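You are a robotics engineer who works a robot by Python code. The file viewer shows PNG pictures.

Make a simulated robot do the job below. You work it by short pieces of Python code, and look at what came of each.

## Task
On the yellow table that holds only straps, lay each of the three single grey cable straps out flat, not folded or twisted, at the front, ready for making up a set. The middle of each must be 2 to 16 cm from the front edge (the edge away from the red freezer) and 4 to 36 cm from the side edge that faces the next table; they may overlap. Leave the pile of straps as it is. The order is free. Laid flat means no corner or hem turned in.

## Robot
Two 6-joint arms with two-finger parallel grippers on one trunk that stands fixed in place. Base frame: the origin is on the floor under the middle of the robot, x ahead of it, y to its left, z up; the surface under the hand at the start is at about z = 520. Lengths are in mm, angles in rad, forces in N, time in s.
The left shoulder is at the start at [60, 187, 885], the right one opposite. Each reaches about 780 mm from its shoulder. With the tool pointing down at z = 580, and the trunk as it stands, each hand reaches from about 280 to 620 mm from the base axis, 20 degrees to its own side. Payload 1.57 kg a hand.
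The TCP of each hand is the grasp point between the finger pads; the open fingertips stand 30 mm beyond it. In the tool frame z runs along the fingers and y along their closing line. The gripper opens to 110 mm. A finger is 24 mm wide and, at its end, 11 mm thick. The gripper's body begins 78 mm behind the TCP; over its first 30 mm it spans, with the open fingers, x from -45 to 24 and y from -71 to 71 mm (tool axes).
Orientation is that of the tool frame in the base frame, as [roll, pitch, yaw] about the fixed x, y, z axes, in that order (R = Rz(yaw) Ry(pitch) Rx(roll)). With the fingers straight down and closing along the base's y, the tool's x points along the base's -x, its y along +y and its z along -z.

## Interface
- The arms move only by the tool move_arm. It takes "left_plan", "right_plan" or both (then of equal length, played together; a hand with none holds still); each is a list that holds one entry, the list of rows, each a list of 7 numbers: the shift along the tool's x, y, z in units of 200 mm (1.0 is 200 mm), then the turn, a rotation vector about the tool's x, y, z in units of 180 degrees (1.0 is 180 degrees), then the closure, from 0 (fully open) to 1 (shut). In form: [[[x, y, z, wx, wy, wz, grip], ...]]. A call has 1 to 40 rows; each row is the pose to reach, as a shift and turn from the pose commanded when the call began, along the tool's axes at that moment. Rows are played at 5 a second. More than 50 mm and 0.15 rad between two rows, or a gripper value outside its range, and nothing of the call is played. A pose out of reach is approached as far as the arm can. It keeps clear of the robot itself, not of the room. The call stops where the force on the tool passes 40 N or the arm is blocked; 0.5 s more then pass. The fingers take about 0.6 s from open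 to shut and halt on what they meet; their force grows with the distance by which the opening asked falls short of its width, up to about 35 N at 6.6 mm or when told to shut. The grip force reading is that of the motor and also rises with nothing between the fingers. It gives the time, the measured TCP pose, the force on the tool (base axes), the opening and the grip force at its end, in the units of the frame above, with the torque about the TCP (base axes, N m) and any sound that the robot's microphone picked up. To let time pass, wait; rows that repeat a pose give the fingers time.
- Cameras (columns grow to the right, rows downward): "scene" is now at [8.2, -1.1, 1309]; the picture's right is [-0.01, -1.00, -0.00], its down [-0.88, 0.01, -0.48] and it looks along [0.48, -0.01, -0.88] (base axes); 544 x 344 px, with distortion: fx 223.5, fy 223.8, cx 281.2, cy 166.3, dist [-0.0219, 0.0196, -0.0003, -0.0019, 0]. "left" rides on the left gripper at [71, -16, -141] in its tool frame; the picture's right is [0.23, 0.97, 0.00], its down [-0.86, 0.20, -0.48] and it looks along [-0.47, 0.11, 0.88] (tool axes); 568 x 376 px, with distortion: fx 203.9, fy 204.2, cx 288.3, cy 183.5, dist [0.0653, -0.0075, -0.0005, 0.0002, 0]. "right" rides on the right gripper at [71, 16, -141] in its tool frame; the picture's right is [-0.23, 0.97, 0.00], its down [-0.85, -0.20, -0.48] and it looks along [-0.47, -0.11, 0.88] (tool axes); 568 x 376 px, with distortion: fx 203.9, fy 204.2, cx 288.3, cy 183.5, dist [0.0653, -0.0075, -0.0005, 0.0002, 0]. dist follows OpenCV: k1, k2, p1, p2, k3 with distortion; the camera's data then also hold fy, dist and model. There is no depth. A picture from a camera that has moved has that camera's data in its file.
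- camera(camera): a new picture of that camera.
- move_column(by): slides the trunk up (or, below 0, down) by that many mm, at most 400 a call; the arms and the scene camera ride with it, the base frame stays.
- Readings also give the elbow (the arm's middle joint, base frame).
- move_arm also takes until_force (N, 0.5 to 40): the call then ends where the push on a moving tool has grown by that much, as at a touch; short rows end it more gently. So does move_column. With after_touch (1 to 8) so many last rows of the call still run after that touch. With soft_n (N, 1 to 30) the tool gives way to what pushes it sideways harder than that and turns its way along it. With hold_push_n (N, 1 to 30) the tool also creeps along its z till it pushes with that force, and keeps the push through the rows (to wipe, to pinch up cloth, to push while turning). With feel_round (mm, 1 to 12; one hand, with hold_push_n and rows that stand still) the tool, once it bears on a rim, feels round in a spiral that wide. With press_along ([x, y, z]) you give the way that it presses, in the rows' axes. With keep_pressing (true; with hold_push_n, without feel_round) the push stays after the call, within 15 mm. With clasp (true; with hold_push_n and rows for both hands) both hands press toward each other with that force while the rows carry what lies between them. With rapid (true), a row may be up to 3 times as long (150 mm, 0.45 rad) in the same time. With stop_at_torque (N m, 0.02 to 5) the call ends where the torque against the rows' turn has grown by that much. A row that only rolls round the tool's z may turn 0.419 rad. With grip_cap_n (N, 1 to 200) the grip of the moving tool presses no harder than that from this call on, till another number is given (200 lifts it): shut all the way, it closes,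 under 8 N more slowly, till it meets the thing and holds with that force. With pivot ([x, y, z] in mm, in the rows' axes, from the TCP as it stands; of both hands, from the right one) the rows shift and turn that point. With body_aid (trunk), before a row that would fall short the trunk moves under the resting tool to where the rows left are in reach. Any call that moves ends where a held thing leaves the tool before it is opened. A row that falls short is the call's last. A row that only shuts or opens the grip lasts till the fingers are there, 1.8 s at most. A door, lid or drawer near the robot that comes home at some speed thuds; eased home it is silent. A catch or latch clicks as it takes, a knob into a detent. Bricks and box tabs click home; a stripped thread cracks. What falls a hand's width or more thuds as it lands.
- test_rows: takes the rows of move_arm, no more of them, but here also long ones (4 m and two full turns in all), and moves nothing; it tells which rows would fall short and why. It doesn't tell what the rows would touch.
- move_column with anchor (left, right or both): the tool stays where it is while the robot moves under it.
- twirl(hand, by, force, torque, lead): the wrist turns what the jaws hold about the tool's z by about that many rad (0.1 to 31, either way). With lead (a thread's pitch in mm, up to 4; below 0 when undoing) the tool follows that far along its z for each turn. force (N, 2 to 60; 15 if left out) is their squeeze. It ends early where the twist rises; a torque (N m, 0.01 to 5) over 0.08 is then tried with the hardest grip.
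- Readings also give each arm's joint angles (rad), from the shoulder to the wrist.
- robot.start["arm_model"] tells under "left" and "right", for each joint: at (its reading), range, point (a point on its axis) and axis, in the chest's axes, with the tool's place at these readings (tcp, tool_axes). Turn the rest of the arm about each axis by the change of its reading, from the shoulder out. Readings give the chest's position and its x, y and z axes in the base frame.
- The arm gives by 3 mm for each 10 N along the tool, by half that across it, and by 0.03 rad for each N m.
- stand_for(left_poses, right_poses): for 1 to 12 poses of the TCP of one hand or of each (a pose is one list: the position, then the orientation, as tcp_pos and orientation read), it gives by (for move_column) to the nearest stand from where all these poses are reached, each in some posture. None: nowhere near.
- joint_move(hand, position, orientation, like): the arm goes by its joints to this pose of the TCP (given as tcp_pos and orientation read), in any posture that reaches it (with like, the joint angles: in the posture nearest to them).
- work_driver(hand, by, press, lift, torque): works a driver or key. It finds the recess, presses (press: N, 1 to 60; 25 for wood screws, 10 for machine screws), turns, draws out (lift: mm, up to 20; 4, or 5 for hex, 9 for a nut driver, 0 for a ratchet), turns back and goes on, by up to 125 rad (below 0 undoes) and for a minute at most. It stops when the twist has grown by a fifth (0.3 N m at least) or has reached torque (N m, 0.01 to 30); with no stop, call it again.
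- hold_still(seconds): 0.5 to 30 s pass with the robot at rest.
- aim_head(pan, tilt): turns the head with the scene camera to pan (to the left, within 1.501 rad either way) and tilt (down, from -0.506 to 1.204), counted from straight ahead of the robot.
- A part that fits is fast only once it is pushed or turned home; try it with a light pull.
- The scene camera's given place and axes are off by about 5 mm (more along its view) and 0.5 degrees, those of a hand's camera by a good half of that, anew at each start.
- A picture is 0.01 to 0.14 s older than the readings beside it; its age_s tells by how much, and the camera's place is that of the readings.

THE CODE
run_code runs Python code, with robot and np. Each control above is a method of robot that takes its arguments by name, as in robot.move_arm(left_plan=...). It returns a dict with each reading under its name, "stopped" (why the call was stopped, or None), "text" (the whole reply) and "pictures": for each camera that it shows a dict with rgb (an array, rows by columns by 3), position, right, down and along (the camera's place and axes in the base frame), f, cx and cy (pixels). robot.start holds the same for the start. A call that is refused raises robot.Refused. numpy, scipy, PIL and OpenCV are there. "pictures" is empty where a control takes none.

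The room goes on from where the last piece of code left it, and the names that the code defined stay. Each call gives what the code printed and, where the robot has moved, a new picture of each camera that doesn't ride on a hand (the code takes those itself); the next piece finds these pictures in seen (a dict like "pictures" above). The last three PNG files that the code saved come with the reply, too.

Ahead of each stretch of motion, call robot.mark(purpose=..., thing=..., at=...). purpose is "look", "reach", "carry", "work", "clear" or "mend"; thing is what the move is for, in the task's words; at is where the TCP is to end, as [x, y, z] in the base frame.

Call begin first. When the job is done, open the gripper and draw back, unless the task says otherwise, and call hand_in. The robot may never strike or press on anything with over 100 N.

Request:
begin()

```text
The code runs in /workdir/runs/start0.
time_s: 0.0
left_tcp_pos: [410.6, 124.8, 750.3]
left_orientation: [3.141, 0.001, 3.141]
left_wrist_force: [0.0, 0.0, 0.9]
left_moment: [0.01, 0.01, -0.03]
left_opening: 110.0
left_grip_force: 0.1
left_joint angles: [-0.176, 0.412, 0.0, 1.873, 0.0, 0.857, 0.176]
left_elbow: [204.0, 164.7, 1136.8]
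right_tcp_pos: [368.1, -225.7, 819.6]
right_orientation: [3.141, -0.002, -3.141]
right_wrist_force: [0.1, 0.3, -0.2]
right_moment: [0.01, -0.02, 0.0]
right_opening: 109.7
right_grip_force: 0.1
right_joint angles: [0.122, 0.154, 0.0, 1.948, 0.0, 1.04, -0.122]
right_elbow: [136.7, -197.2, 1162.7]
trunk travel left (down, up): [-413.0, 577.0]
chest position: [0.9, -0.4, 885.7]
chest axes: [[1.0, 0.0002, -0.001], [-0.0002, 1.0, 0.0003], [0.001, -0.0003, 1.0]]
head pan, tilt: [-0.01, 1.068]
at 0 s; pictures: scene
```

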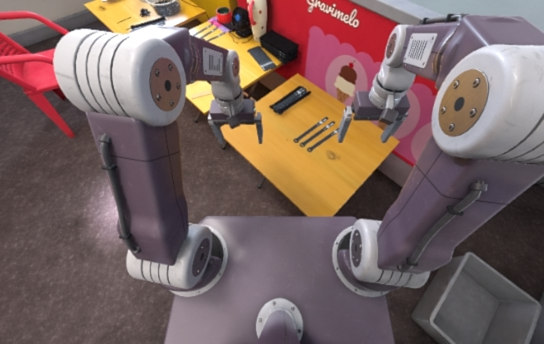

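```python
from PIL import Image
import cv2, json
print(robot.start.keys())
print(robot.start['pictures']['scene'].keys())
def up(rgb,name,box=None,s=3):
    im=Image.fromarray(rgb)
    if box: im=im.crop(box)
    im=im.resize((im.width*s,im.height*s),Image.LANCZOS); im.save(name)
P0={}
for c in ['scene','left','right']:
    r=robot.camera(camera=c); P0[c]=r['pictures'][c]
    print({k:v for k,v in P0[c].items() if k!='rgb'})
    up(P0[c]['rgb'],c+'.png',s=2 if c!='scene' else 3)
print(robot.start['arm_model'])
```

```text
dict_keys(['stopped', 'text', 'time_s', 'left_tcp_pos', 'left_orientation', 'left_wrist_force', 'left_moment', 'left_opening', 'left_grip_force', 'left_joint angles', 'left_elbow', 'right_tcp_pos', 'right_orientation', 'right_wrist_force', 'right_moment', 'right_opening', 'right_grip_force', 'right_joint angles', 'right_elbow', 'trunk travel left (down, up)', 'chest position', 'chest axes', 'head pan, tilt', 'pictures', 'arm_model'])
dict_keys(['position', 'right', 'down', 'along', 'f', 'cx', 'cy', 'fy', 'dist', 'model', 'age_s', 'rgb'])
{'position': array([ 8.200e+00, -1.100e+00,  1.309e+03]), 'right': array([-1.080e-02, -9.999e-01, -3.000e-04]), 'down': array([-0.8771,  0.0096, -0.4802]), 'along': array([ 0.4802, -0.005 , -0.8772]), 'f': 223.5, 'cx': 281.2, 'cy': 166.3, 'fy': 223.8, 'dist': array([-0.0219,  0.0196, -0.0003, -0.0019,  0.    ]), 'model': 'radial', 'age_s': 0.022}
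{'position': array([340.9, 107.2, 891.7]), 'right': array([-2.270e-01,  9.739e-01, -5.000e-04]), 'down': array([0.8559, 0.1998, 0.4768]), 'along': array([ 0.4645,  0.1078, -0.879 ]), 'f': 203.9, 'cx': 288.3, 'cy': 183.5, 'fy': 204.2, 'dist': array([ 0.0653, -0.0075, -0.0005,  0.0002,  0.    ]), 'model': 'radial', 'age_s': 0.02}
{'position': array([ 296.4, -208.9,  962.9]), 'right': array([0.2269, 0.9739, 0.    ]), 'down': array([ 0.8562, -0.1995,  0.4765]), 'along': array([ 0.4641, -0.1081, -0.8792]), 'f': 203.9, 'cx': 288.3, 'cy': 183.5, 'fy': 204.2, 'dist': array([ 0.0653, -0.0075, -0.0005,  0.0002,  0.    ]), 'model': 'radial', 'age_s': 0.019}
{'left': {'at': [-0.17593, 0.4119, 0.0, 1.87239, 0.00052, 0.85696, 0.17558], 'range': [[-2.25147, 2.25147], [-0.31416, 2.70526], [0.0, 0.0], [0.03491, 2.56563], [-2.86234, 2.86234], [-0.95993, 2.00713], [-3.00197, 3.00197]], 'point': [[59.2, 187.6, -99.7], [59.1, 187.6, 0.3], [92.8, 181.6, 78.9], [201.6, 162.3, 248.9], [283.0, 147.8, 221.6], [410.3, 125.2, 109.9], [410.4, 125.2, 39.9]], 'axis': [[-0.001, 0.0003, 1.0], [0.1749, 0.9846, -0.0001], [0.0, 0.0, 0.0], [0.1749, 0.9846, -0.0001], [-0.7452, 0.1325, 0.6536], [0.1747, 0.9846, -0.0004], [-0.0014, 0.0007, 1.0]], 'slides': [False, False, False, False, False, False, False], 'tcp': [410.7, 125.0, -133.1], 'tool_axes': [[-1.0, 0.0, -0.0014], [0.0, 1.0, -0.0007], [0.0014, -0.0007, -1.0]]}, 'right': {'at': [0.1227, 0.15359, 0.0, 1.94831, 0.0, 1.03969, -0.12287], 'range': [[-2.25147, 2.25147], [-0.31416, 2.70526], [0.0, 0.0], [0.03491, 2.56563], [-2.86234, 2.86234], [-0.95993, 2.00713], [-3.00197, 3.00197]], 'point': [[59.2, -187.2, -99.6], [59.1, -187.1, 0.4], [72.1, -188.7, 85.2], [135.0, -196.4, 277.7], [220.6, -207.0, 265.9], [366.9, -225.1, 179.5], [367.0, -225.1, 109.5]], 'axis':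 [[0.001, -0.0003, -1.0], [0.1223, 0.9925, -0.0001], [0.0, 0.0, 0.0], [0.1223, 0.9925, -0.0001], [0.8562, -0.1056, -0.5057], [0.1223, 0.9925, -0.0002], [0.0009, -0.0003, -1.0]], 'slides': [False, False, False, False, False, False, False], 'tcp': [367.2, -225.1, -63.5], 'tool_axes': [[-1.0, -0.0002, -0.0009], [-0.0002, 1.0, -0.0003], [0.0009, -0.0003, -1.0]]}}
at 0 s; pictures: scene.png, left.png, right.png
```

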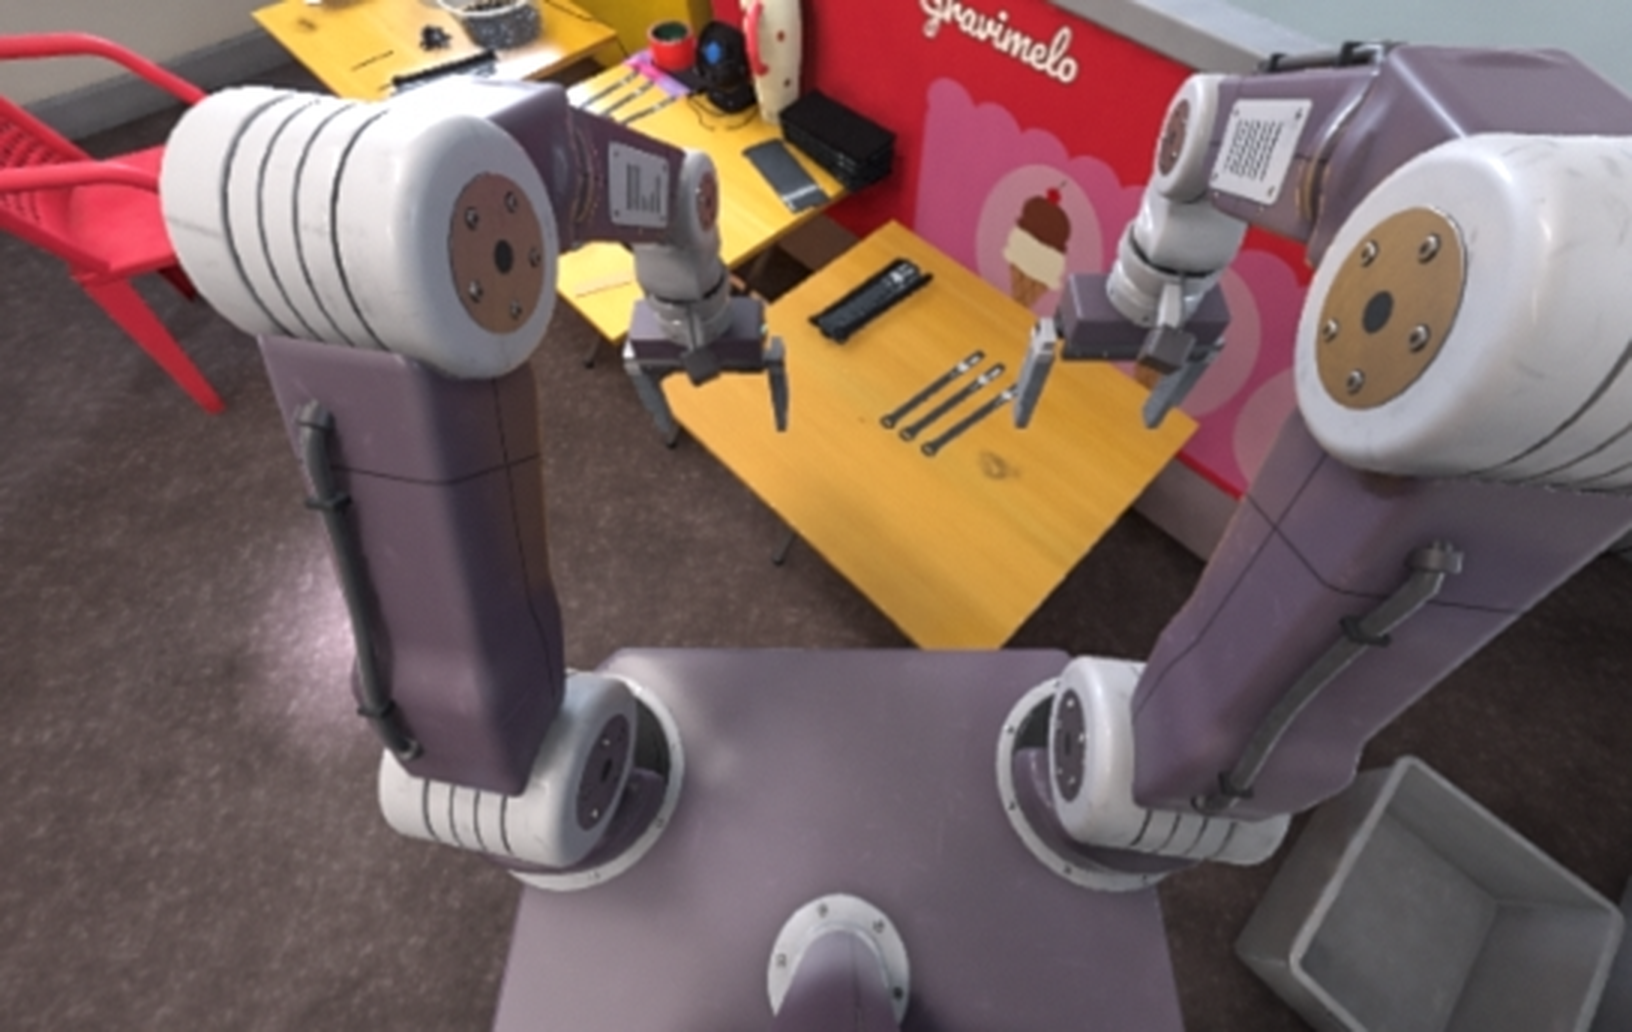

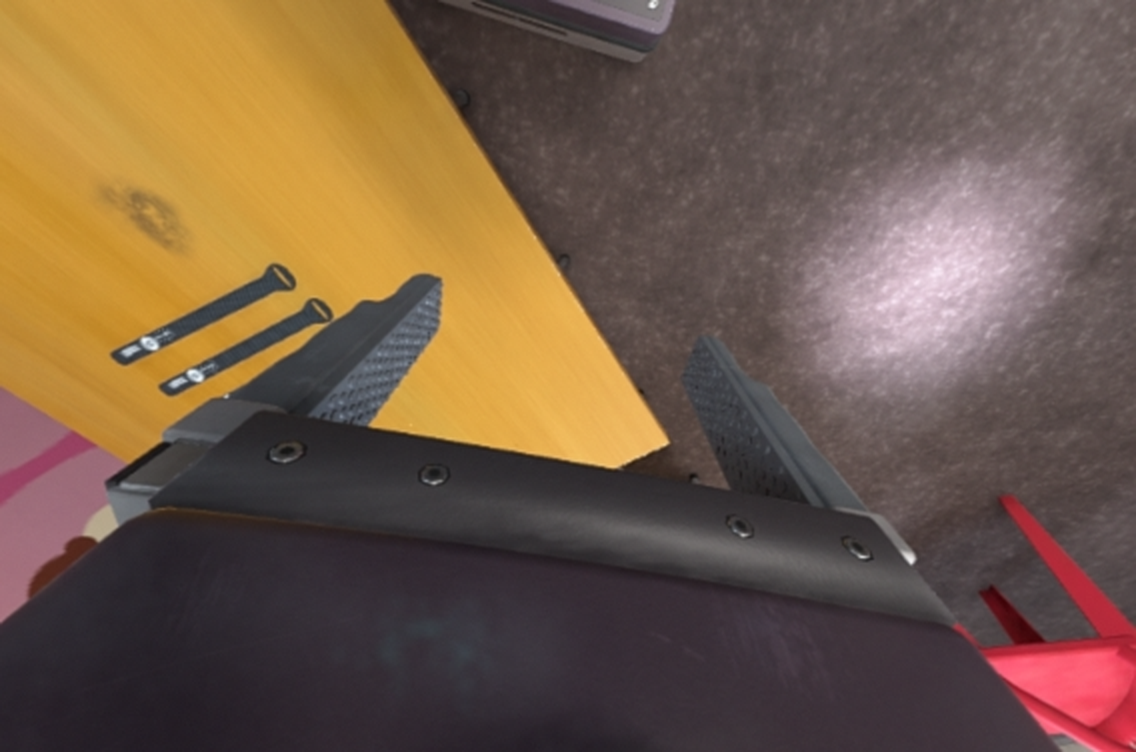

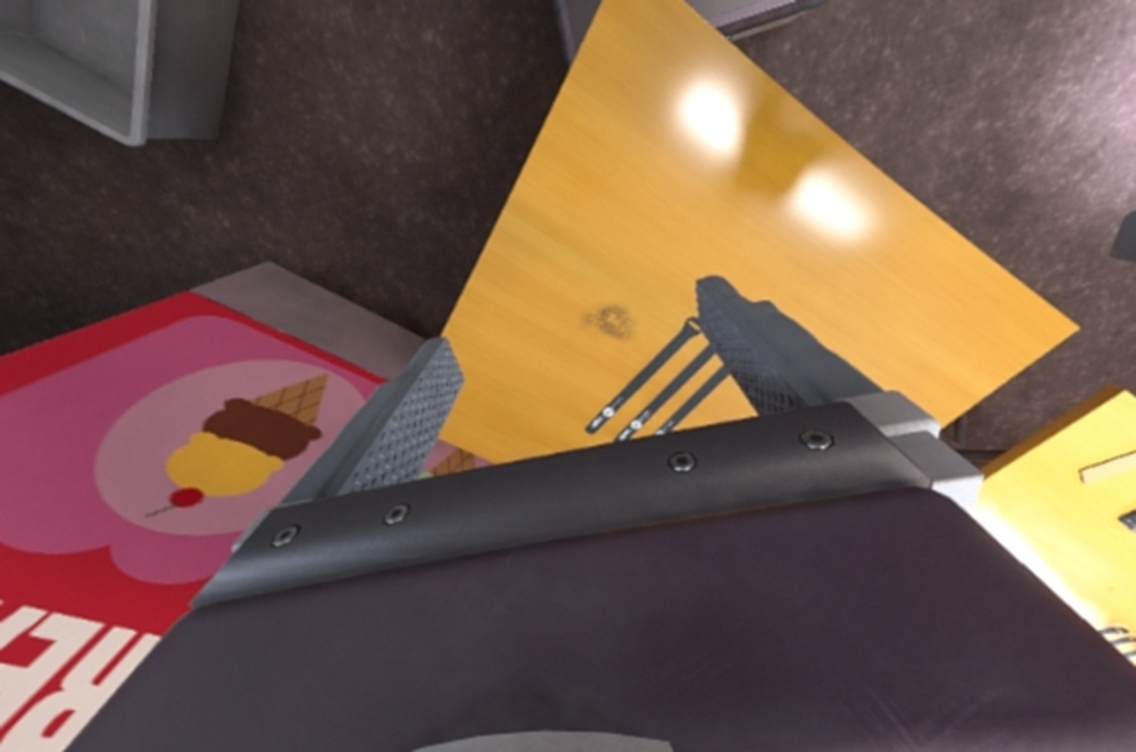

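```python
from scipy.spatial.transform import Rotation as Rot
from PIL import ImageDraw
def KD(p): return np.array([[p['f'],0,p['cx']],[0,p['fy'],p['cy']],[0,0,1.]]), np.array(p['dist'],float)
def CR(p): return np.array([p['right'],p['down'],p['along']],float)
def ray(p,u,v):
    K,D=KD(p); n=cv2.undistortPointsIter(np.array([[[u,v]]],float),K,D,None,None,(3,100,1e-9))[0,0]
    d=CR(p).T@np.array([n[0],n[1],1]); return d/np.linalg.norm(d)
def bp(p,u,v,z=520):
    d=ray(p,u,v); o=np.array(p['position']); return o+d*(z-o[2])/d[2]
def proj(p,X):
    K,D=KD(p); X=np.atleast_2d(X).astype(float)
    c=(X-p['position'])@CR(p).T
    x=c[:,0]/c[:,2];y=c[:,1]/c[:,2];r2=x*x+y*y
    k=1+D[0]*r2+D[1]*r2*r2
    xd=x*k+2*D[2]*x*y+D[3]*(r2+2*x*x); yd=y*k+D[2]*(r2+2*y*y)+2*D[3]*x*y
    uv=np.stack([K[0,0]*xd+K[0,2],K[1,1]*yd+K[1,2]],1)
    uv[(c[:,2]<=0)|(r2>4)]=-100
    return uv
def ortho(p,x0,x1,y0,y1,z=520,s=1.5,name=None,grid=50):
    # up=+x, left=+y
    H=int((x1-x0)*s);W=int((y1-y0)*s)
    xs=x1-(np.arange(H))/s; ys=y1-(np.arange(W))/s
    X,Y=np.meshgrid(xs,ys,indexing='ij')
    uv=proj(p,np.stack([X.ravel(),Y.ravel(),np.full(X.size,z)],1)).reshape(H,W,2).astype(np.float32)
    im=Image.fromarray(cv2.remap(p['rgb'],uv[...,0],uv[...,1],cv2.INTER_CUBIC))
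    if grid:
        d=ImageDraw.Draw(im,'RGBA')
        for x in range(int(np.ceil(x0/grid)*grid),int(x1)+1,grid):
            d.line([(0,(x1-x)*s),(W,(x1-x)*s)],fill=(0,255,255,90)); d.text((2,(x1-x)*s),str(x),fill=(255,255,255,255))
        for y in range(int(np.ceil(y0/grid)*grid),int(y1)+1,grid):
            d.line([((y1-y)*s,0),((y1-y)*s,H)],fill=(0,255,255,90)); d.text(((y1-y)*s+2,2),str(y),fill=(255,255,255,255))
    if name: im.save(name)
    return im
for c in P0: ortho(P0[c],50,850,-500,350,s=1.2,name='o_'+c+'.png')
```

```text
at 0 s; pictures: o_scene.png, o_left.png, o_right.png
```

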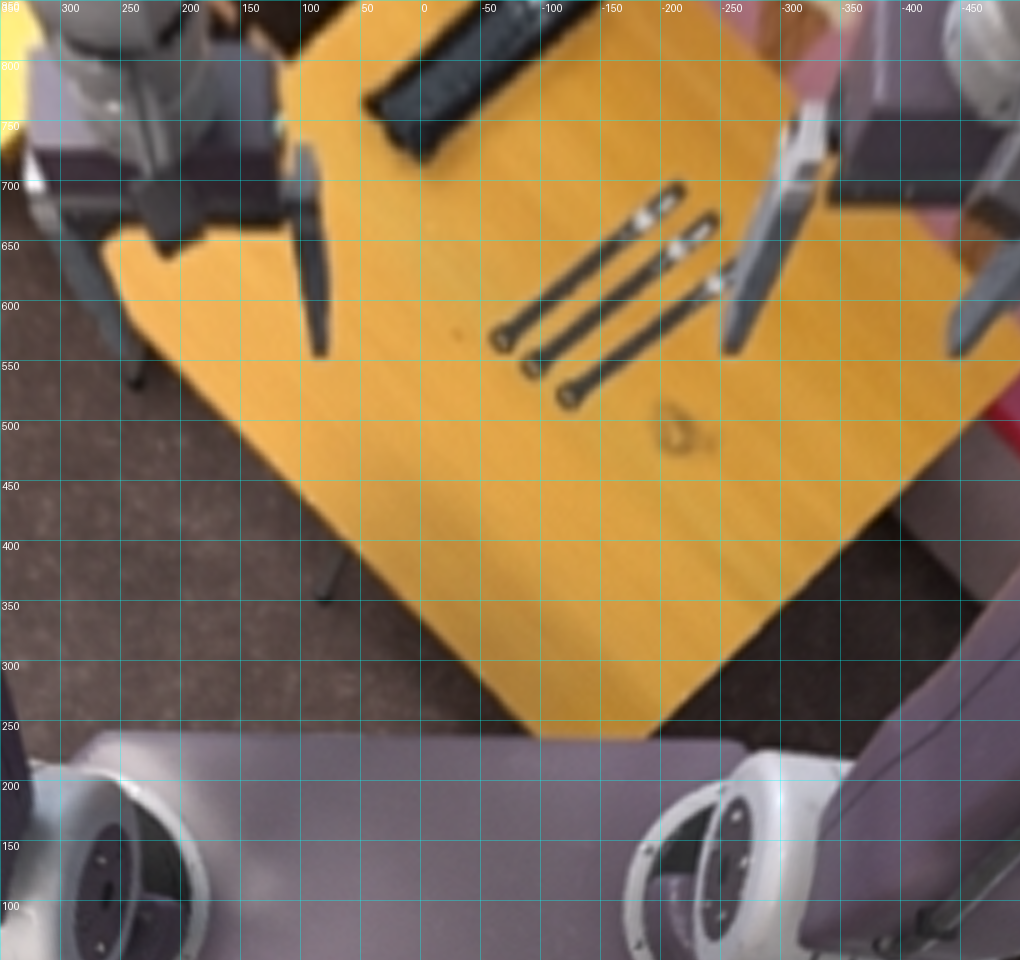

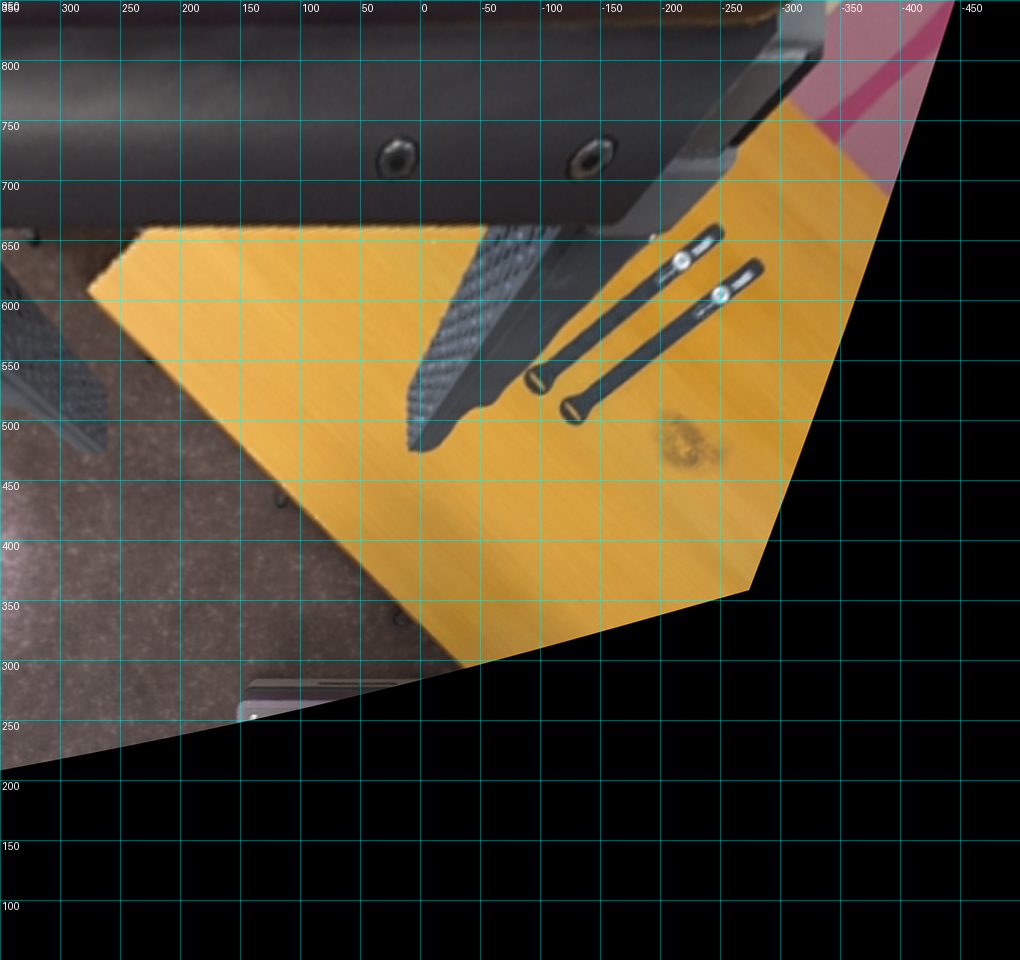

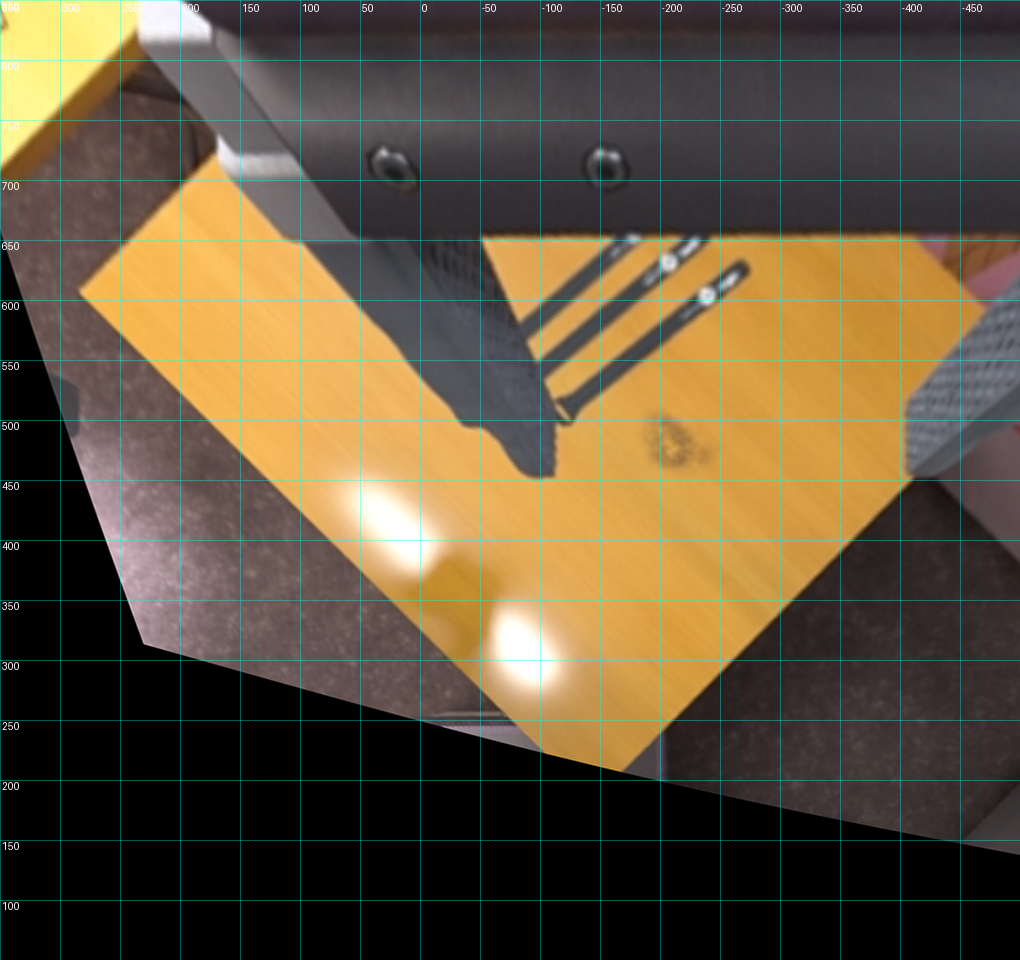

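```python
up(P0['left']['rgb'],'a.png',(40,80,200,220),7)
up(P0['right']['rgb'],'b.png',(280,140,380,230),10)
up(P0['scene']['rgb'],'c.png',(255,70,365,170),10)
```

```text
at 0 s; pictures: a.png, b.png, c.png
```

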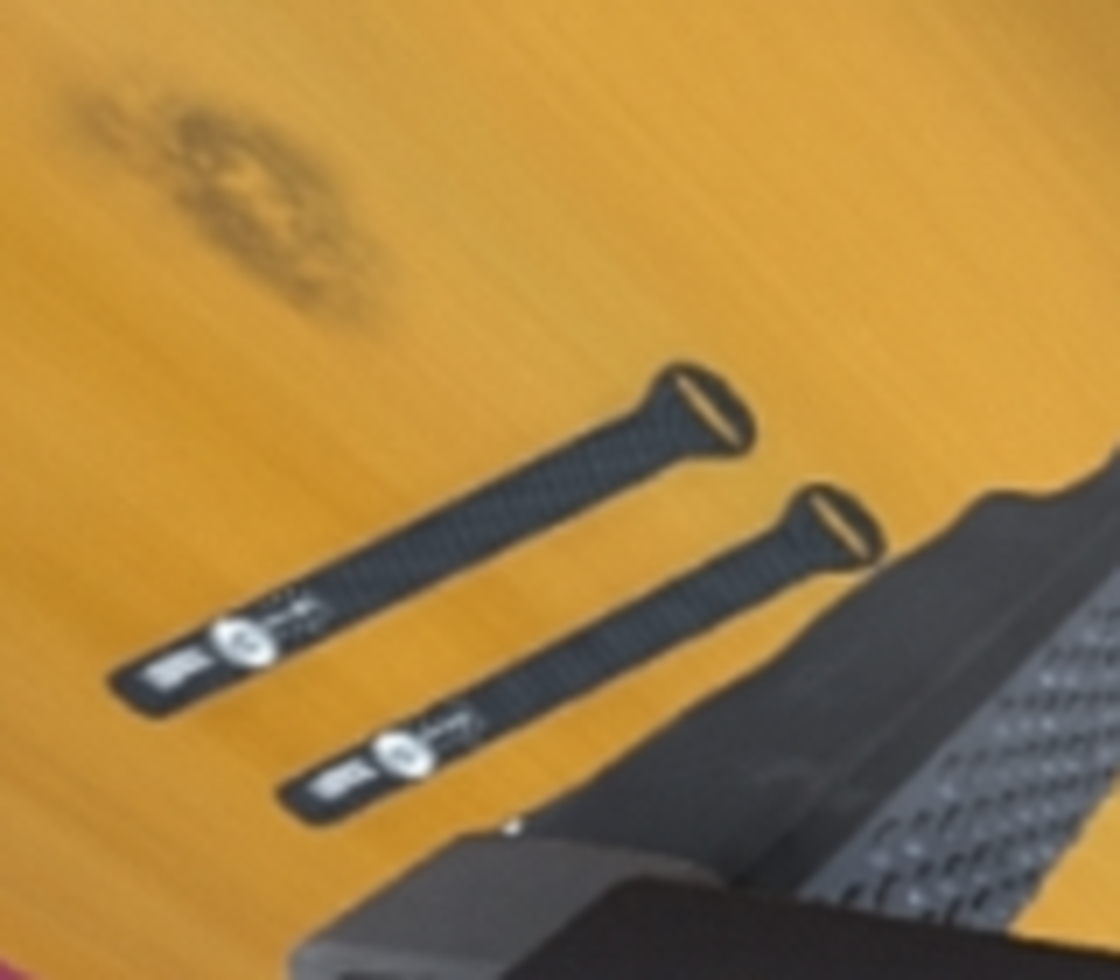

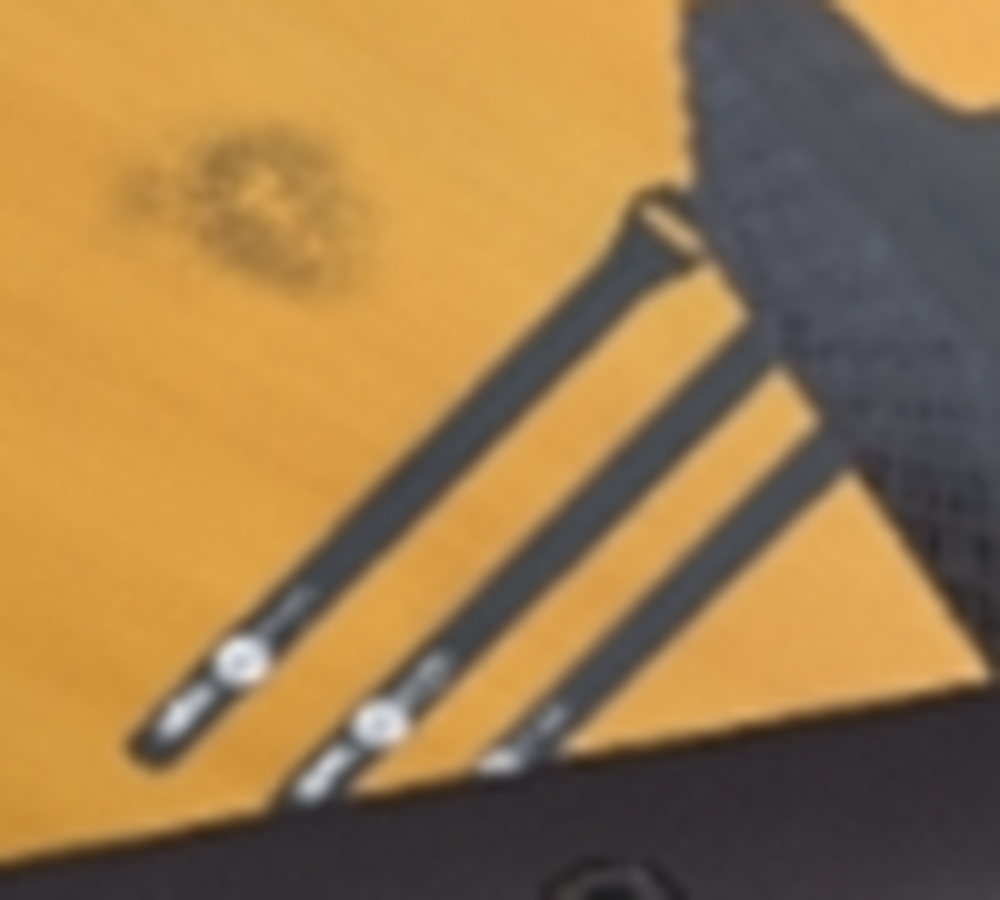

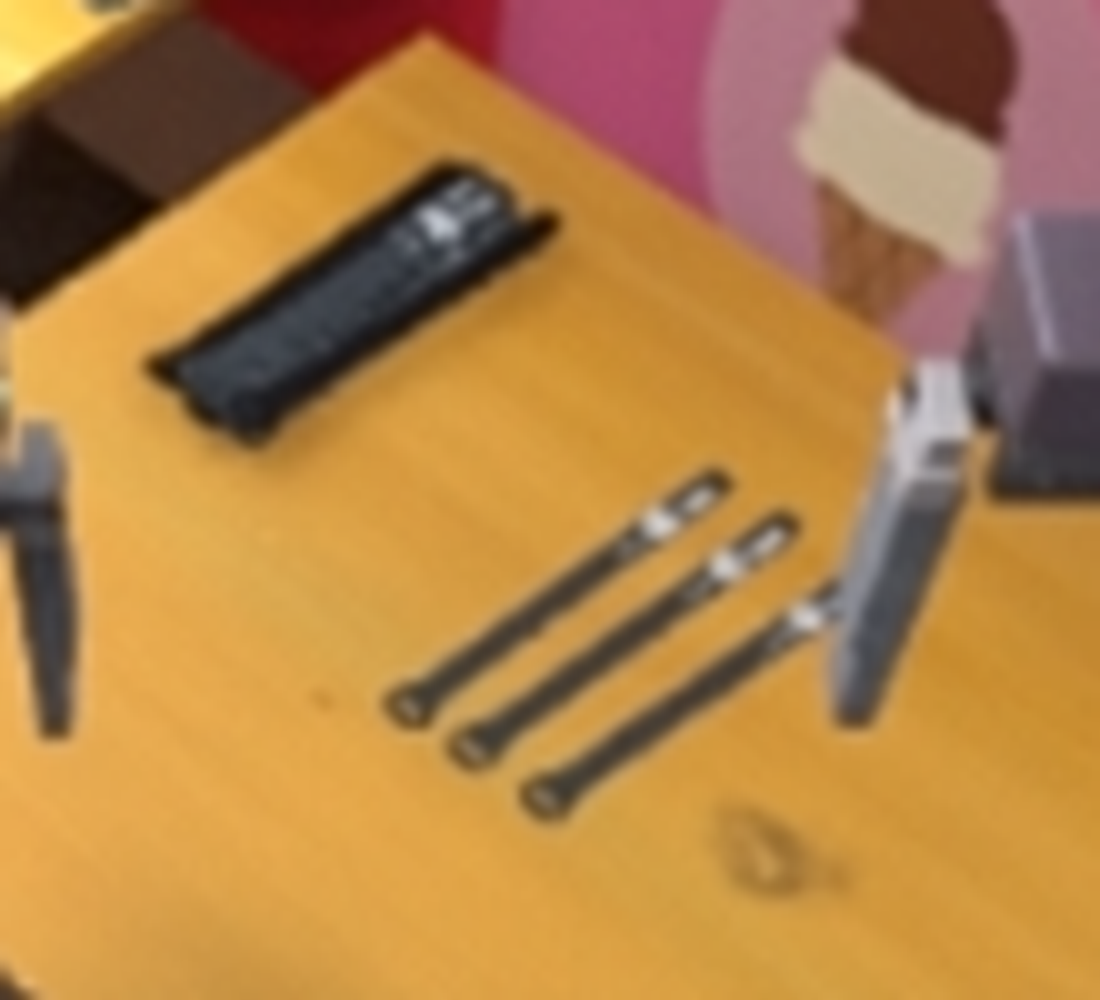

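```python
def tri(obs):
    A=np.zeros((3,3));b=np.zeros(3)
    for p,(u,v) in obs:
        d=ray(p,u,v);M=np.eye(3)-np.outer(d,d);A+=M;b+=M@p['position']
    X=np.linalg.solve(A,b)
    return X.round(1),[ (proj(p,X)[0]-uv).round(1) for p,uv in obs]
L=lambda u,v:(P0['left'],(40+u/7-.5,80+v/7-.5))
R_=lambda u,v:(P0['right'],(280+u/10-.5,140+v/10-.5))
S=lambda u,v:(P0['scene'],(255+u/10-.5,70+v/10-.5))
for n,o in dict(logoC=[L(244,642),R_(242,661),S(806,616)],logoB=[L(403,755),R_(381,722),S(724,567)],slotC=[L(709,410),R_(672,228),S(545,797)],
   corner=[(P0['left'],(669/2-.5,442/2-.5)),(P0['right'],(1080/2-.5,326/2-.5))]).items():
    print(n,tri(o[:2]),tri(o))
for n,o in dict(slotA=S(410,706),slotB=S(472,747),slotC=S(545,797),tailA=S(725,478),tailB=S(792,520)).items(): print(n,bp(o[0],*o[1],z=528).round(1))
for n,o in dict(slotB=L(838,527),slotC=L(709,410),tailB=L(292,812),tailC=L(125,702),tipC=L(728,395)).items(): print(n,bp(o[0],*o[1],z=528).round(1))
yaw=np.pi+np.radians(38)
for pts in [[(565,-80,558)],[(565,-80,590)],[(575,-92,590)],[(470,95,558)],[(480,110,590)],[(450,60,590)]]:
    r=robot.stand_for(right_poses=[[*p,np.pi,0,yaw-2*np.pi] for p in pts]); print(pts,r['text'])
```

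```text
logoC (array([ 595.2, -238.1,  532.4]), [array([ 0. , -0.2]), array([0. , 0.1])]) (array([ 597. , -238.8,  534.3]), [array([-1.1,  1.1]), array([-0. ,  1.1]), array([-0.4,  1.2])])
logoB (array([ 622.4, -206.8,  532.4]), [array([ 0.1, -0.3]), array([0.1, 0.2])]) (array([ 624.2, -207. ,  534.2]), [array([-0.7,  0.9]), array([0.2, 1.2]), array([-0.2,  1.2])])
slotC (array([ 502.4, -120.4,  529.8]), [array([ 0.1, -0.3]), array([0. , 0.2])]) (array([ 503.7, -120.1,  534.5]), [array([-1.4,  1.2]), array([0.7, 1.5]), array([-0.1,  1.6])])
corner (array([597. , 270.4, 532.5]), [array([ 0.1, -0.5]), array([0.2, 0.5])]) (array([597. , 270.4, 532.5]), [array([ 0.1, -0.5]), array([0.2, 0.5])])
slotA [562.1 -67.9 528. ]
slotB [540.8 -93.1 528. ]
slotC [ 515.5 -122.1  528. ]
tailA [ 686.6 -216.3  528. ]
tailB [ 662.  -243.8  528. ]
slotB [528.7 -93.6 528. ]
slotC [ 503.8 -121.7  528. ]
tailB [ 653.2 -242.8  528. ]
tailC [ 624.9 -275.4  528. ]
tipC [ 498.7 -116.8  528. ]
[(565, -80, 558)] by: None
[(565, -80, 590)] by: None
[(575, -92, 590)] by: None
[(470, 95, 558)] by: None
[(480, 110, 590)] by: None
[(450, 60, 590)] by: -200.0
at 0 s; pictures: scene
```

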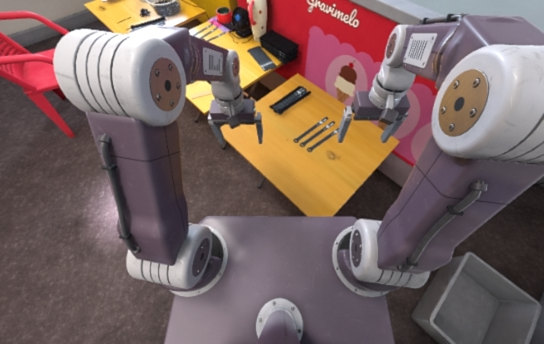

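```python
def Rm(o): return Rot.from_euler('xyz',o).as_matrix()
R0=np.diag([-1.,1,-1])
def RY(deg,tilt=0,tdir=0):
    # yaw about base z; then fingers lean by tilt toward base direction tdir (deg)
    t=np.radians(tdir); ax=np.array([np.sin(t),-np.cos(t),0])
    return Rot.from_rotvec(ax*np.radians(tilt)).as_matrix()@Rot.from_euler('z',deg,degrees=True).as_matrix()@R0
cmd={h:[np.array(robot.start[h+'_tcp_pos'],float),Rm(robot.start[h+'_orientation']),0.] for h in ['left','right']}
def row(h,p,R,g):
    p0,Rc,_=cmd[h]
    return [*(Rc.T@(np.array(p)-p0)/200),*(Rot.from_matrix(Rc.T@R).as_rotvec()/np.pi),g]
def test(h,poses):
    r=robot.test_rows(**{h+'_plan':[[list(map(float,row(h,p,R,0))) for p,R in poses]]}); return r['text']
print(RY(0,10,0)[:,2])
for p in [(505,-125,562),(535,-100,562),(555,-75,562),(565,-85,562),(555,-75,600)]:
    print('R',p,test('right',[(p,RY(38))]))
for p in [(505,-125,562),(535,-100,562),(555,-75,562),(460,80,562)]:
    for t in (0,10,20):
        print('L',p,t,test('left',[(p,RY(-50,t,-50))]))
```

```text
[ 0.17364818  0.         -0.98480775]
R (505, -125, 562) every row is in reach
R (535, -100, 562) every row is in reach
R (555, -75, 562) every row is in reach
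R (565, -85, 562) every row is in reach
R (555, -75, 600) every row is in reach
L (505, -125, 562) 0 left hand would fall short: row 1 (row 1: the arm is stretched; short by 12.0 mm and 0.035 rad; no clear posture reaches the last pose from here; it does with the tool turned by [-0.017, -0.262, 0.0] rad about the base axes; with body_aid the robot looks for a place from which the rows are in reach)
L (505, -125, 562) 10 every row is in reach
L (505, -125, 562) 20 every row is in reach
L (535, -100, 562) 0 left hand would fall short: row 1 (row 1: the arm is stretched; short by 27.0 mm and 0.07 rad; no clear posture reaches the last pose from here; it does with the tool turned by [-0.052, -0.524, 0.0] rad about the base axes; with body_aid the robot looks for a place from which the rows are in reach)
L (535, -100, 562) 10 every row is in reach
L (535, -100, 562) 20 every row is in reach
L (555, -75, 562) 0 left hand would fall short: row 1 (row 1: the arm is stretched; short by 32.0 mm and 0.087 rad; no clear posture reaches the last pose from here; it does with the tool turned by [-0.052, -0.524, 0.0] rad about the base axes; with body_aid the robot looks for a place from which the rows are in reach)
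L (555, -75, 562) 10 every row is in reach
L (555, -75, 562) 20 every row is in reach
L (460, 80, 562) 0 every row is in reach
L (460, 80, 562) 10 every row is in reach
L (460, 80, 562) 20 every row is in reach
at 0 s; pictures: scene
```

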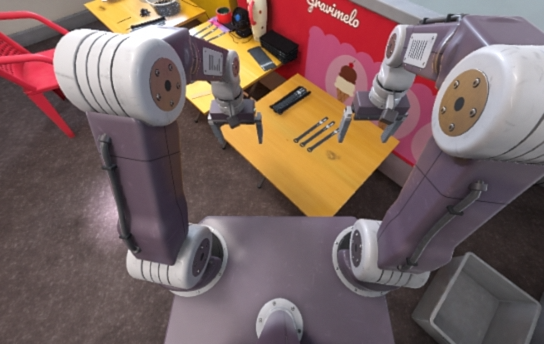

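```python
ZT=531.
from scipy.ndimage import map_coordinates
def samp(p,X):
    uv=proj(p,X); return np.stack([map_coordinates(p['rgb'][...,k].astype(float),[uv[:,1],uv[:,0]],order=1) for k in range(3)],1)
def edge(p,a,b,z=None,w=18,n=25):
    z=ZT if z is None else z
    a=np.array(a,float);b=np.array(b,float);d=(b-a)/np.linalg.norm(b-a);nn=np.array([-d[1],d[0]]);pts=[]
    ts=np.arange(-w,w,.25)
    for s in np.linspace(0,1,n):
        q=a+(b-a)*s; X=np.c_[q+ts[:,None]*nn,np.full(len(ts),z)]
        c=samp(p,X); f=c[:,0]-c[:,2]; g=np.abs(np.convolve(np.gradient(f),np.ones(11)/11,'same')); k=g.argmax()
        sl=slice(max(k-10,0),k+11); pts.append(q+nn*(ts[sl]*g[sl]).sum()/g[sl].sum())
    pts=np.array(pts);m=pts.mean(0);dd=np.linalg.svd(pts-m)[2][0];dd*=np.sign(dd@d)
    return m,dd,np.std((pts-m)@[-dd[1],dd[0]])
print(edge(P0['right'],(590,262),(260,-68)))
print(edge(P0['left'],(590,262),(320,-8)))
print(edge(P0['scene'],(540,205),(260,-75)))
print(edge(P0['right'],(605,263),(690,178)))
print(edge(P0['left'],(605,263),(640,228)))
C0=np.array([598,272.]);EU=np.array([-1,-1])/2**.5;EV=np.array([1,-1])/2**.5
def T(u,v): return C0+u*EU+v*EV
def UV(p): q=np.array(p[:2])-C0; return np.array([q@EU,q@EV])
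for p in [(503,-120),(527,-92),(550,-67),(623,-273),(651,-240),(676,-214)]: print(p,UV(p))
for u,v in [(200,50),(215,50),(230,50),(260,50),(310,50)]:
  for z in (561,600):
    p=(*T(u,v),z)
    r=robot.test_rows(right_plan=[[list(map(float,row('right',q,RY(40),0))) for q in [(500,-120,600),p]]],left_plan=[[list(map(float,row('left',(380,330,750),RY(20),0)))]*2]); print(u,v,np.round(p),r['text'])
```

```text
(array([425.23955774,  96.76044226]), array([-0.7033036 , -0.71088962]), np.float64(0.08882368657221483))
(array([453.83262547, 128.16737453]), array([-0.7053875 , -0.70882189]), np.float64(0.25515307370714846))
(array([398.0954492,  66.9045508]), array([-0.71503271, -0.699091  ]), np.float64(0.5821823548676635))
(array([650.12178097, 223.12178097]), array([ 0.71156401, -0.70262127]), np.float64(0.38026012969543815))
(array([625.33070421, 248.33070421]), array([ 0.70550107, -0.70870885]), np.float64(0.38578883407920994))
(503, -120) [344.36100244 210.01071401]
(527, -92) [307.59144982 207.18228689]
(550, -67) [273.65032432 205.76807333]
(623, -273) [367.69552622 403.05086528]
(651, -240) [324.56201256 399.51533137]
(676, -214) [288.49956672 398.80822459]
200 50 [492.  95. 561.] every row is in reach
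200 50 [492.  95. 600.] every row is in reach
215 50 [481.  85. 561.] every row is in reach
215 50 [481.  85. 600.] every row is in reach
230 50 [471.  74. 561.] every row is in reach
230 50 [471.  74. 600.] every row is in reach
260 50 [450.  53. 561.] every row is in reach
260 50 [450.  53. 600.] every row is in reach
310 50 [414.  17. 561.] every row is in reach
310 50 [414.  17. 600.] every row is in reach
at 0 s; pictures: scene
```

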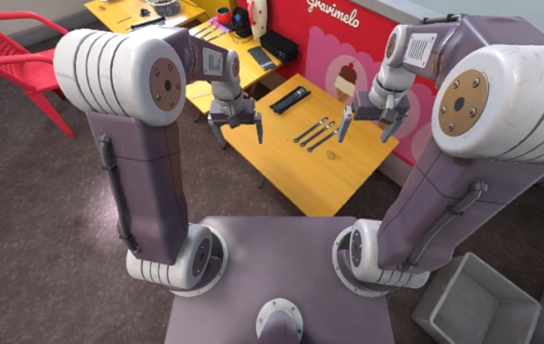

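```python
from scipy.spatial.transform import Slerp
def show(r,h='right'):
    print({k:r[k] for k in r if k.startswith(h) and 'elbow' not in k},'stopped:',r['stopped'],'t',r['time_s'])
def ease(n): 
    t=np.arange(1,n+1)/n; return t*t*(3-2*t)
def path(h,p,R,g,n,ctrl=()):
    p0,Rc,g0=cmd[h]; P=[p0,*[np.array(c,float) for c in ctrl],np.array(p,float)]
    sl=Slerp([0,1],Rot.from_matrix([Rc,R])); rows=[]
    for s in ease(n):
        Q=P
        while len(Q)>1: Q=[a*(1-s)+b*s for a,b in zip(Q,Q[1:])]
        rows.append(list(map(float,row(h,Q[0],sl(min(s,1)).as_matrix(),g0+(g-g0)*s))))
    return rows
def sync(r,h='right'):
    cmd[h][0]=np.array(r[h+'_tcp_pos'],float); cmd[h][1]=Rm(r[h+'_orientation'])
G=1-16/110
pA=np.array([*T(275.5,227),600]); RA=RY(40.5)
pL=np.array([380,330,750.]); RL=RY(30)
rr=path('right',pA,RA,G,12,ctrl=[(520,-110,680)]); rl=path('left',pL,RL,0,12)
print(robot.test_rows(right_plan=[rr],left_plan=[rl])['text'])
robot.mark(purpose='reach',thing='first single grey cable strap',at=[float(x) for x in pA])
r=robot.move_arm(right_plan=[rr],left_plan=[rl]); show(r); show(r,'left')
cmd['right']=[pA,RA,G]; cmd['left']=[pL,RL,0]
print(pA, r['chest position'])
P1=robot.camera(camera='right')['pictures']['right']
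up(P1['rgb'],'a.png',s=2); ortho(P1,450,720,-300,0,z=ZT+1,s=3.5,name='b.png')
```

```text
every row is in reach
{'right_tcp_pos': [564.1, -83.8, 602.6], 'right_orientation': [3.141, 0.003, -2.429], 'right_wrist_force': [-0.2, -0.2, -0.2], 'right_moment': [-0.04, 0.0, -0.01], 'right_opening': 15.0, 'right_grip_force': 0.0, 'right_joint angles': [-0.201, 1.234, 0.0, 0.883, 0.0, 1.021, -0.51], "right joints allow a turn about the tool's z of": [3.491, -2.443]} stopped: None t 3.8
{'left_tcp_pos': [379.6, 329.1, 750.1], 'left_orientation': [3.139, -0.002, -2.625], 'left_wrist_force': [0.7, 0.3, 0.1], 'left_moment': [0.03, -0.02, 0.01], 'left_opening': 110.0, 'left_grip_force': 0.0, 'left_joint angles': [0.417, 0.389, 0.0, 1.909, -0.002, 0.843, 0.103], "left joints allow a turn about the tool's z of": [2.967, -2.793]} stopped: None t 3.8
[563.70532111 -83.32115755 600.        ] [1.2, 1.4, 884.5]
at 4 s; pictures: scene, a.png, b.png
```

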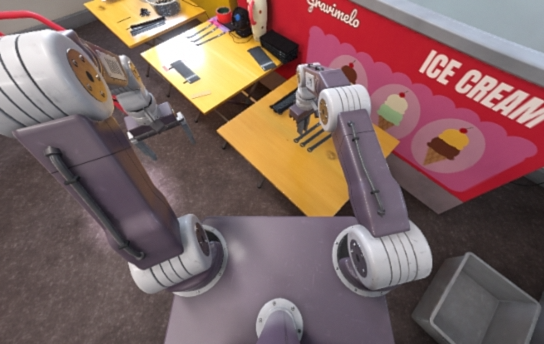

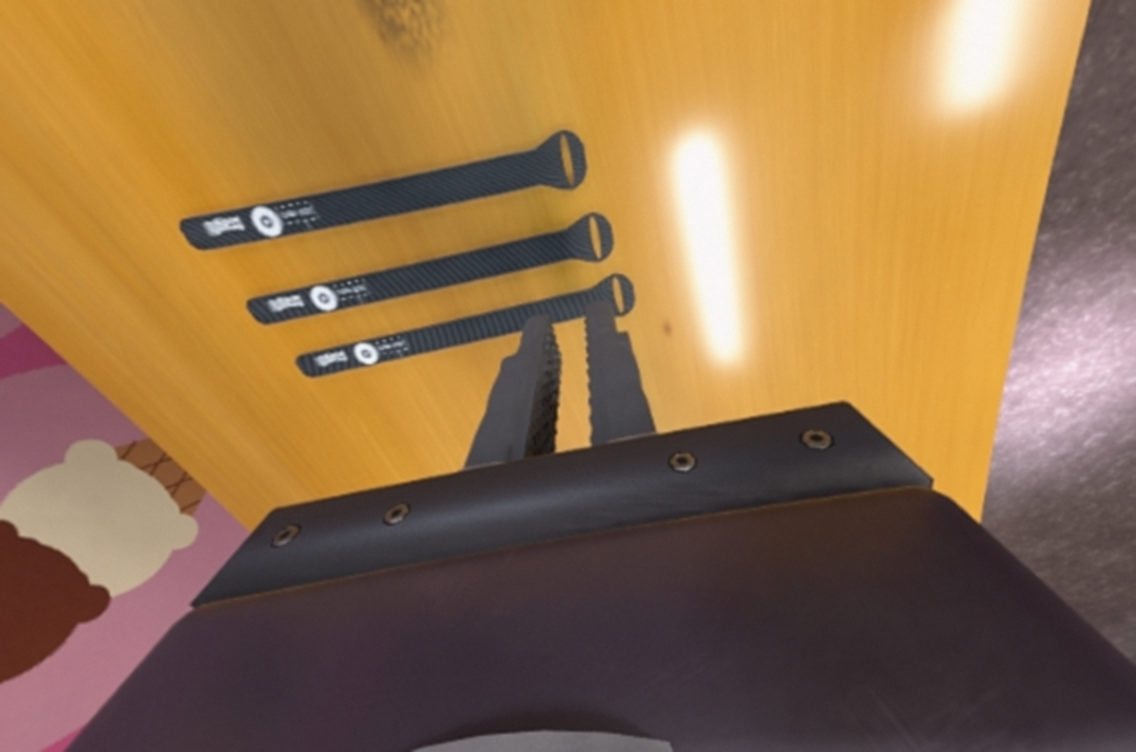

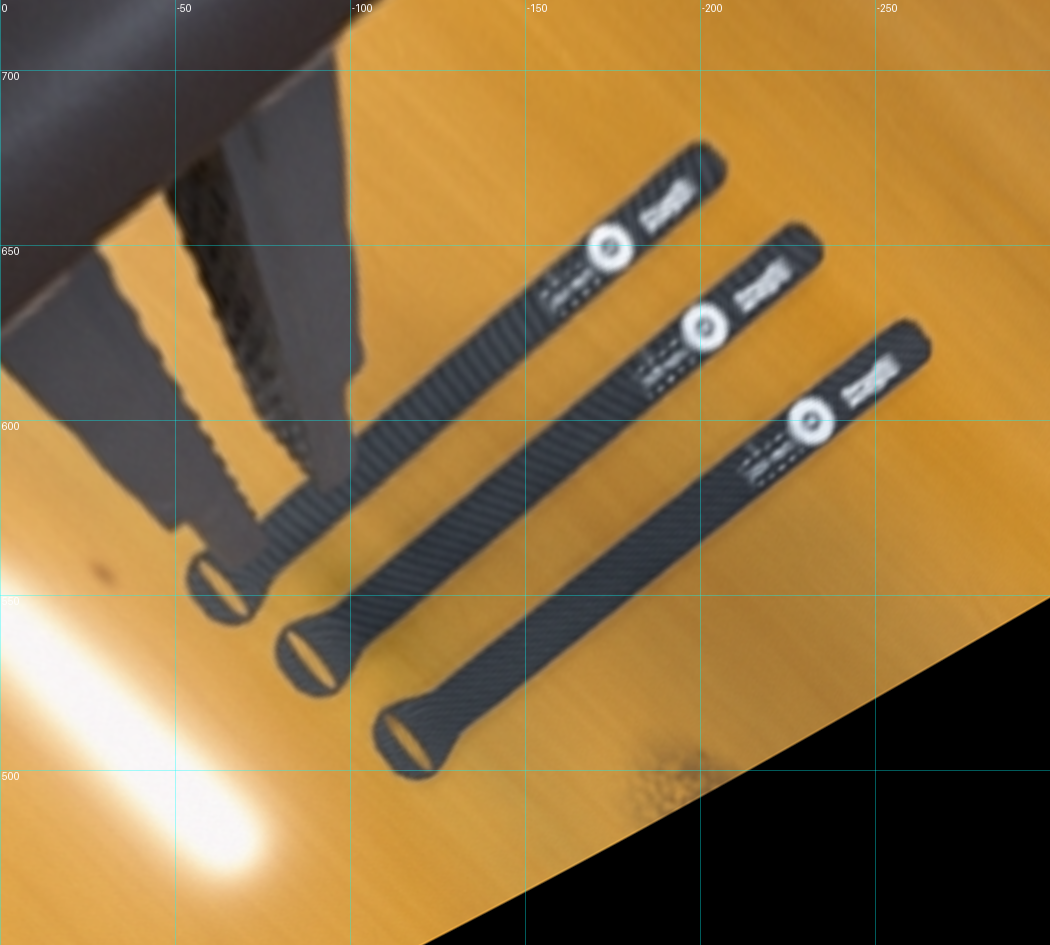

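```python
def o2px(p,c,r_,x1=720,y1=0,s=3.5,z=532): return (p,tuple(proj(p,[x1-r_/s,y1-c/s,z])[0]))
F1={n:o2px(P1,*q) for n,q in dict(logoA=(610,247),logoB=(704,327),logoC=(811,420),slotA=(224,588),slotB=(312,660),slotC=(409,743),tailA=(718,151),tailB=(813,232),tailC=(923,330),spot=(102,574)).items()}
print(tri([R_(242,661),F1['logoC']]),tri([R_(381,722),F1['logoB']]),tri([R_(672,228),F1['slotC']]))
for z in (521,526):
    print(z,{n:bp(o[0],*o[1],z=z)[:2].round(1).tolist() for n,o in F1.items()})
    print(edge(P0['right'],(590,262),(260,-68),z=z),edge(P0['left'],(590,262),(320,-8),z=z),edge(P1,(560,232),(380,52),z=z))
```

```text
(array([ 606.4, -239.5,  516.9]), [array([-0. ,  0.3]), array([ 0.6, -0.5])]) (array([ 635. , -207. ,  516.2]), [array([-0. ,  0.4]), array([ 0.7, -0.6])]) (array([ 508.6, -117.2,  515.4]), [array([ 0.1, -0.1]), array([-0.3, -0. ])])
521 {'logoA': [657.2, -177.3], 'logoB': [633.2, -205.6], 'logoC': [605.3, -237.7], 'slotA': [554.8, -61.3], 'slotB': [533.1, -87.7], 'slotC': [508.2, -116.9], 'tailA': [686.1, -209.8], 'tailB': [661.7, -238.3], 'tailC': [632.3, -271.4], 'spot': [559.0, -24.6]}
(array([423.20327937,  98.79672063]), array([-0.70316873, -0.71102302]), np.float64(0.10157960178026502)) (array([455.14089763, 126.85910237]), array([-0.70540189, -0.70880757]), np.float64(0.2946833740326707)) (array([468.61220045, 143.38779955]), array([-0.70382896, -0.71036948]), np.float64(0.10146814978533002))
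526 {'logoA': [653.7, -175.9], 'logoB': [630.2, -203.5], 'logoC': [602.9, -235.0], 'slotA': [553.5, -62.5], 'slotB': [532.4, -88.4], 'slotC': [508.0, -116.9], 'tailA': [681.9, -207.7], 'tailB': [658.1, -235.6], 'tailC': [629.3, -267.9], 'spot': [557.6, -26.7]}
(array([424.24435735,  97.75564265]), array([-0.70323362, -0.71095885]), np.float64(0.10301234766113321)) (array([454.4640612, 127.5359388]), array([-0.7052935 , -0.70891542]), np.float64(0.24909526655350447)) (array([471.82622988, 140.17377012]), array([-0.70373785, -0.71045974]), np.float64(0.10463987474985381))
at 4 s; pictures: none, as the robot has not moved
```

```python
pa=np.array([568.2,-77.5])
robot.mark(purpose='reach',thing='first single grey cable strap',at=[568.2,-77.5,552.])
q=np.array([*pa,566.]); r=robot.move_arm(right_plan=[path('right',q,RA,G,4)]); cmd['right']=[q,RA,G]; show(r)
rows=[list(map(float,row('right',(*pa,z),RA,G))) for z in np.arange(564.5,541,-1.5)]
r=robot.move_arm(right_plan=[rows],until_force=2.5); show(r); print(r['text'])
sync(r)
P2=robot.camera(camera='right')['pictures']['right']
up(P2['rgb'],'a.png',s=2); up(P2['rgb'],'b.png',(220,110,360,230),7)
```

```text
{'right_tcp_pos': [568.9, -78.2, 568.4], 'right_orientation': [3.141, 0.001, -2.429], 'right_wrist_force': [0.1, 0.5, -0.2], 'right_moment': [0.01, -0.03, -0.02], 'right_opening': 15.0, 'right_grip_force': 0.1, 'right_joint angles': [-0.211, 1.361, 0.0, 0.749, 0.0, 1.03, -0.497], "right joints allow a turn about the tool's z of": [3.491, -2.443]} stopped: None t 4.9
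{'right_tcp_pos': [569.3, -76.5, 552.4], 'right_orientation': [3.141, 0.003, -2.429], 'right_wrist_force': [1.0, -0.7, -0.1], 'right_moment': [0.01, -0.02, 0.01], 'right_opening': 15.0, 'right_grip_force': 0.0, 'right_joint angles': [-0.213, 1.405, 0.0, 0.721, 0.0, 1.012, -0.497], "right joints allow a turn about the tool's z of": [3.491, -2.443]} stopped: stopped in row 13 (right hand): the force on the tool changed by as much as was asked; the commanded pose now lies on the row's line, as far along as the tool got t 8.0
time_s: 8.0
left_tcp_pos: [379.8, 329.2, 750.1]
left_orientation: [3.139, -0.002, -2.625]
left_wrist_force: [-0.3, -0.7, 0.7]
left_moment: [-0.01, 0.0, 0.03]
left_opening: 110.0
left_grip_force: 0.1
left_joint angles: [0.417, 0.389, 0.0, 1.909, -0.002, 0.843, 0.103]
left_elbow: [187.8, 241.6, 1139.8]
right_tcp_pos: [569.3, -76.5, 552.4]
right_orientation: [3.141, 0.003, -2.429]
right_wrist_force: [1.0, -0.7, -0.1]
right_moment: [0.01, -0.02, 0.01]
right_opening: 15.0
right_grip_force: 0.0
right_joint angles: [-0.213, 1.405, 0.0, 0.721, 0.0, 1.012, -0.497]
right_elbow: [341.1, -126.6, 902.2]
right joints allow a turn about the tool's z of: [3.491, -2.443]
trunk travel left (down, up): [-413.0, 577.0]
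chest position: [1.2, 1.4, 884.5]
chest axes: [[1.0, 0.0, -0.0017], [0.0, 1.0, -0.0007], [0.0017, 0.0007, 1.0]]
head pan, tilt: [-0.01, 1.068]
stopped in row 13 (right hand): the force on the tool changed by as much as was asked; the commanded pose now lies on the row's line, as far along as the tool got
at 8 s; pictures: scene, a.png, b.png
```

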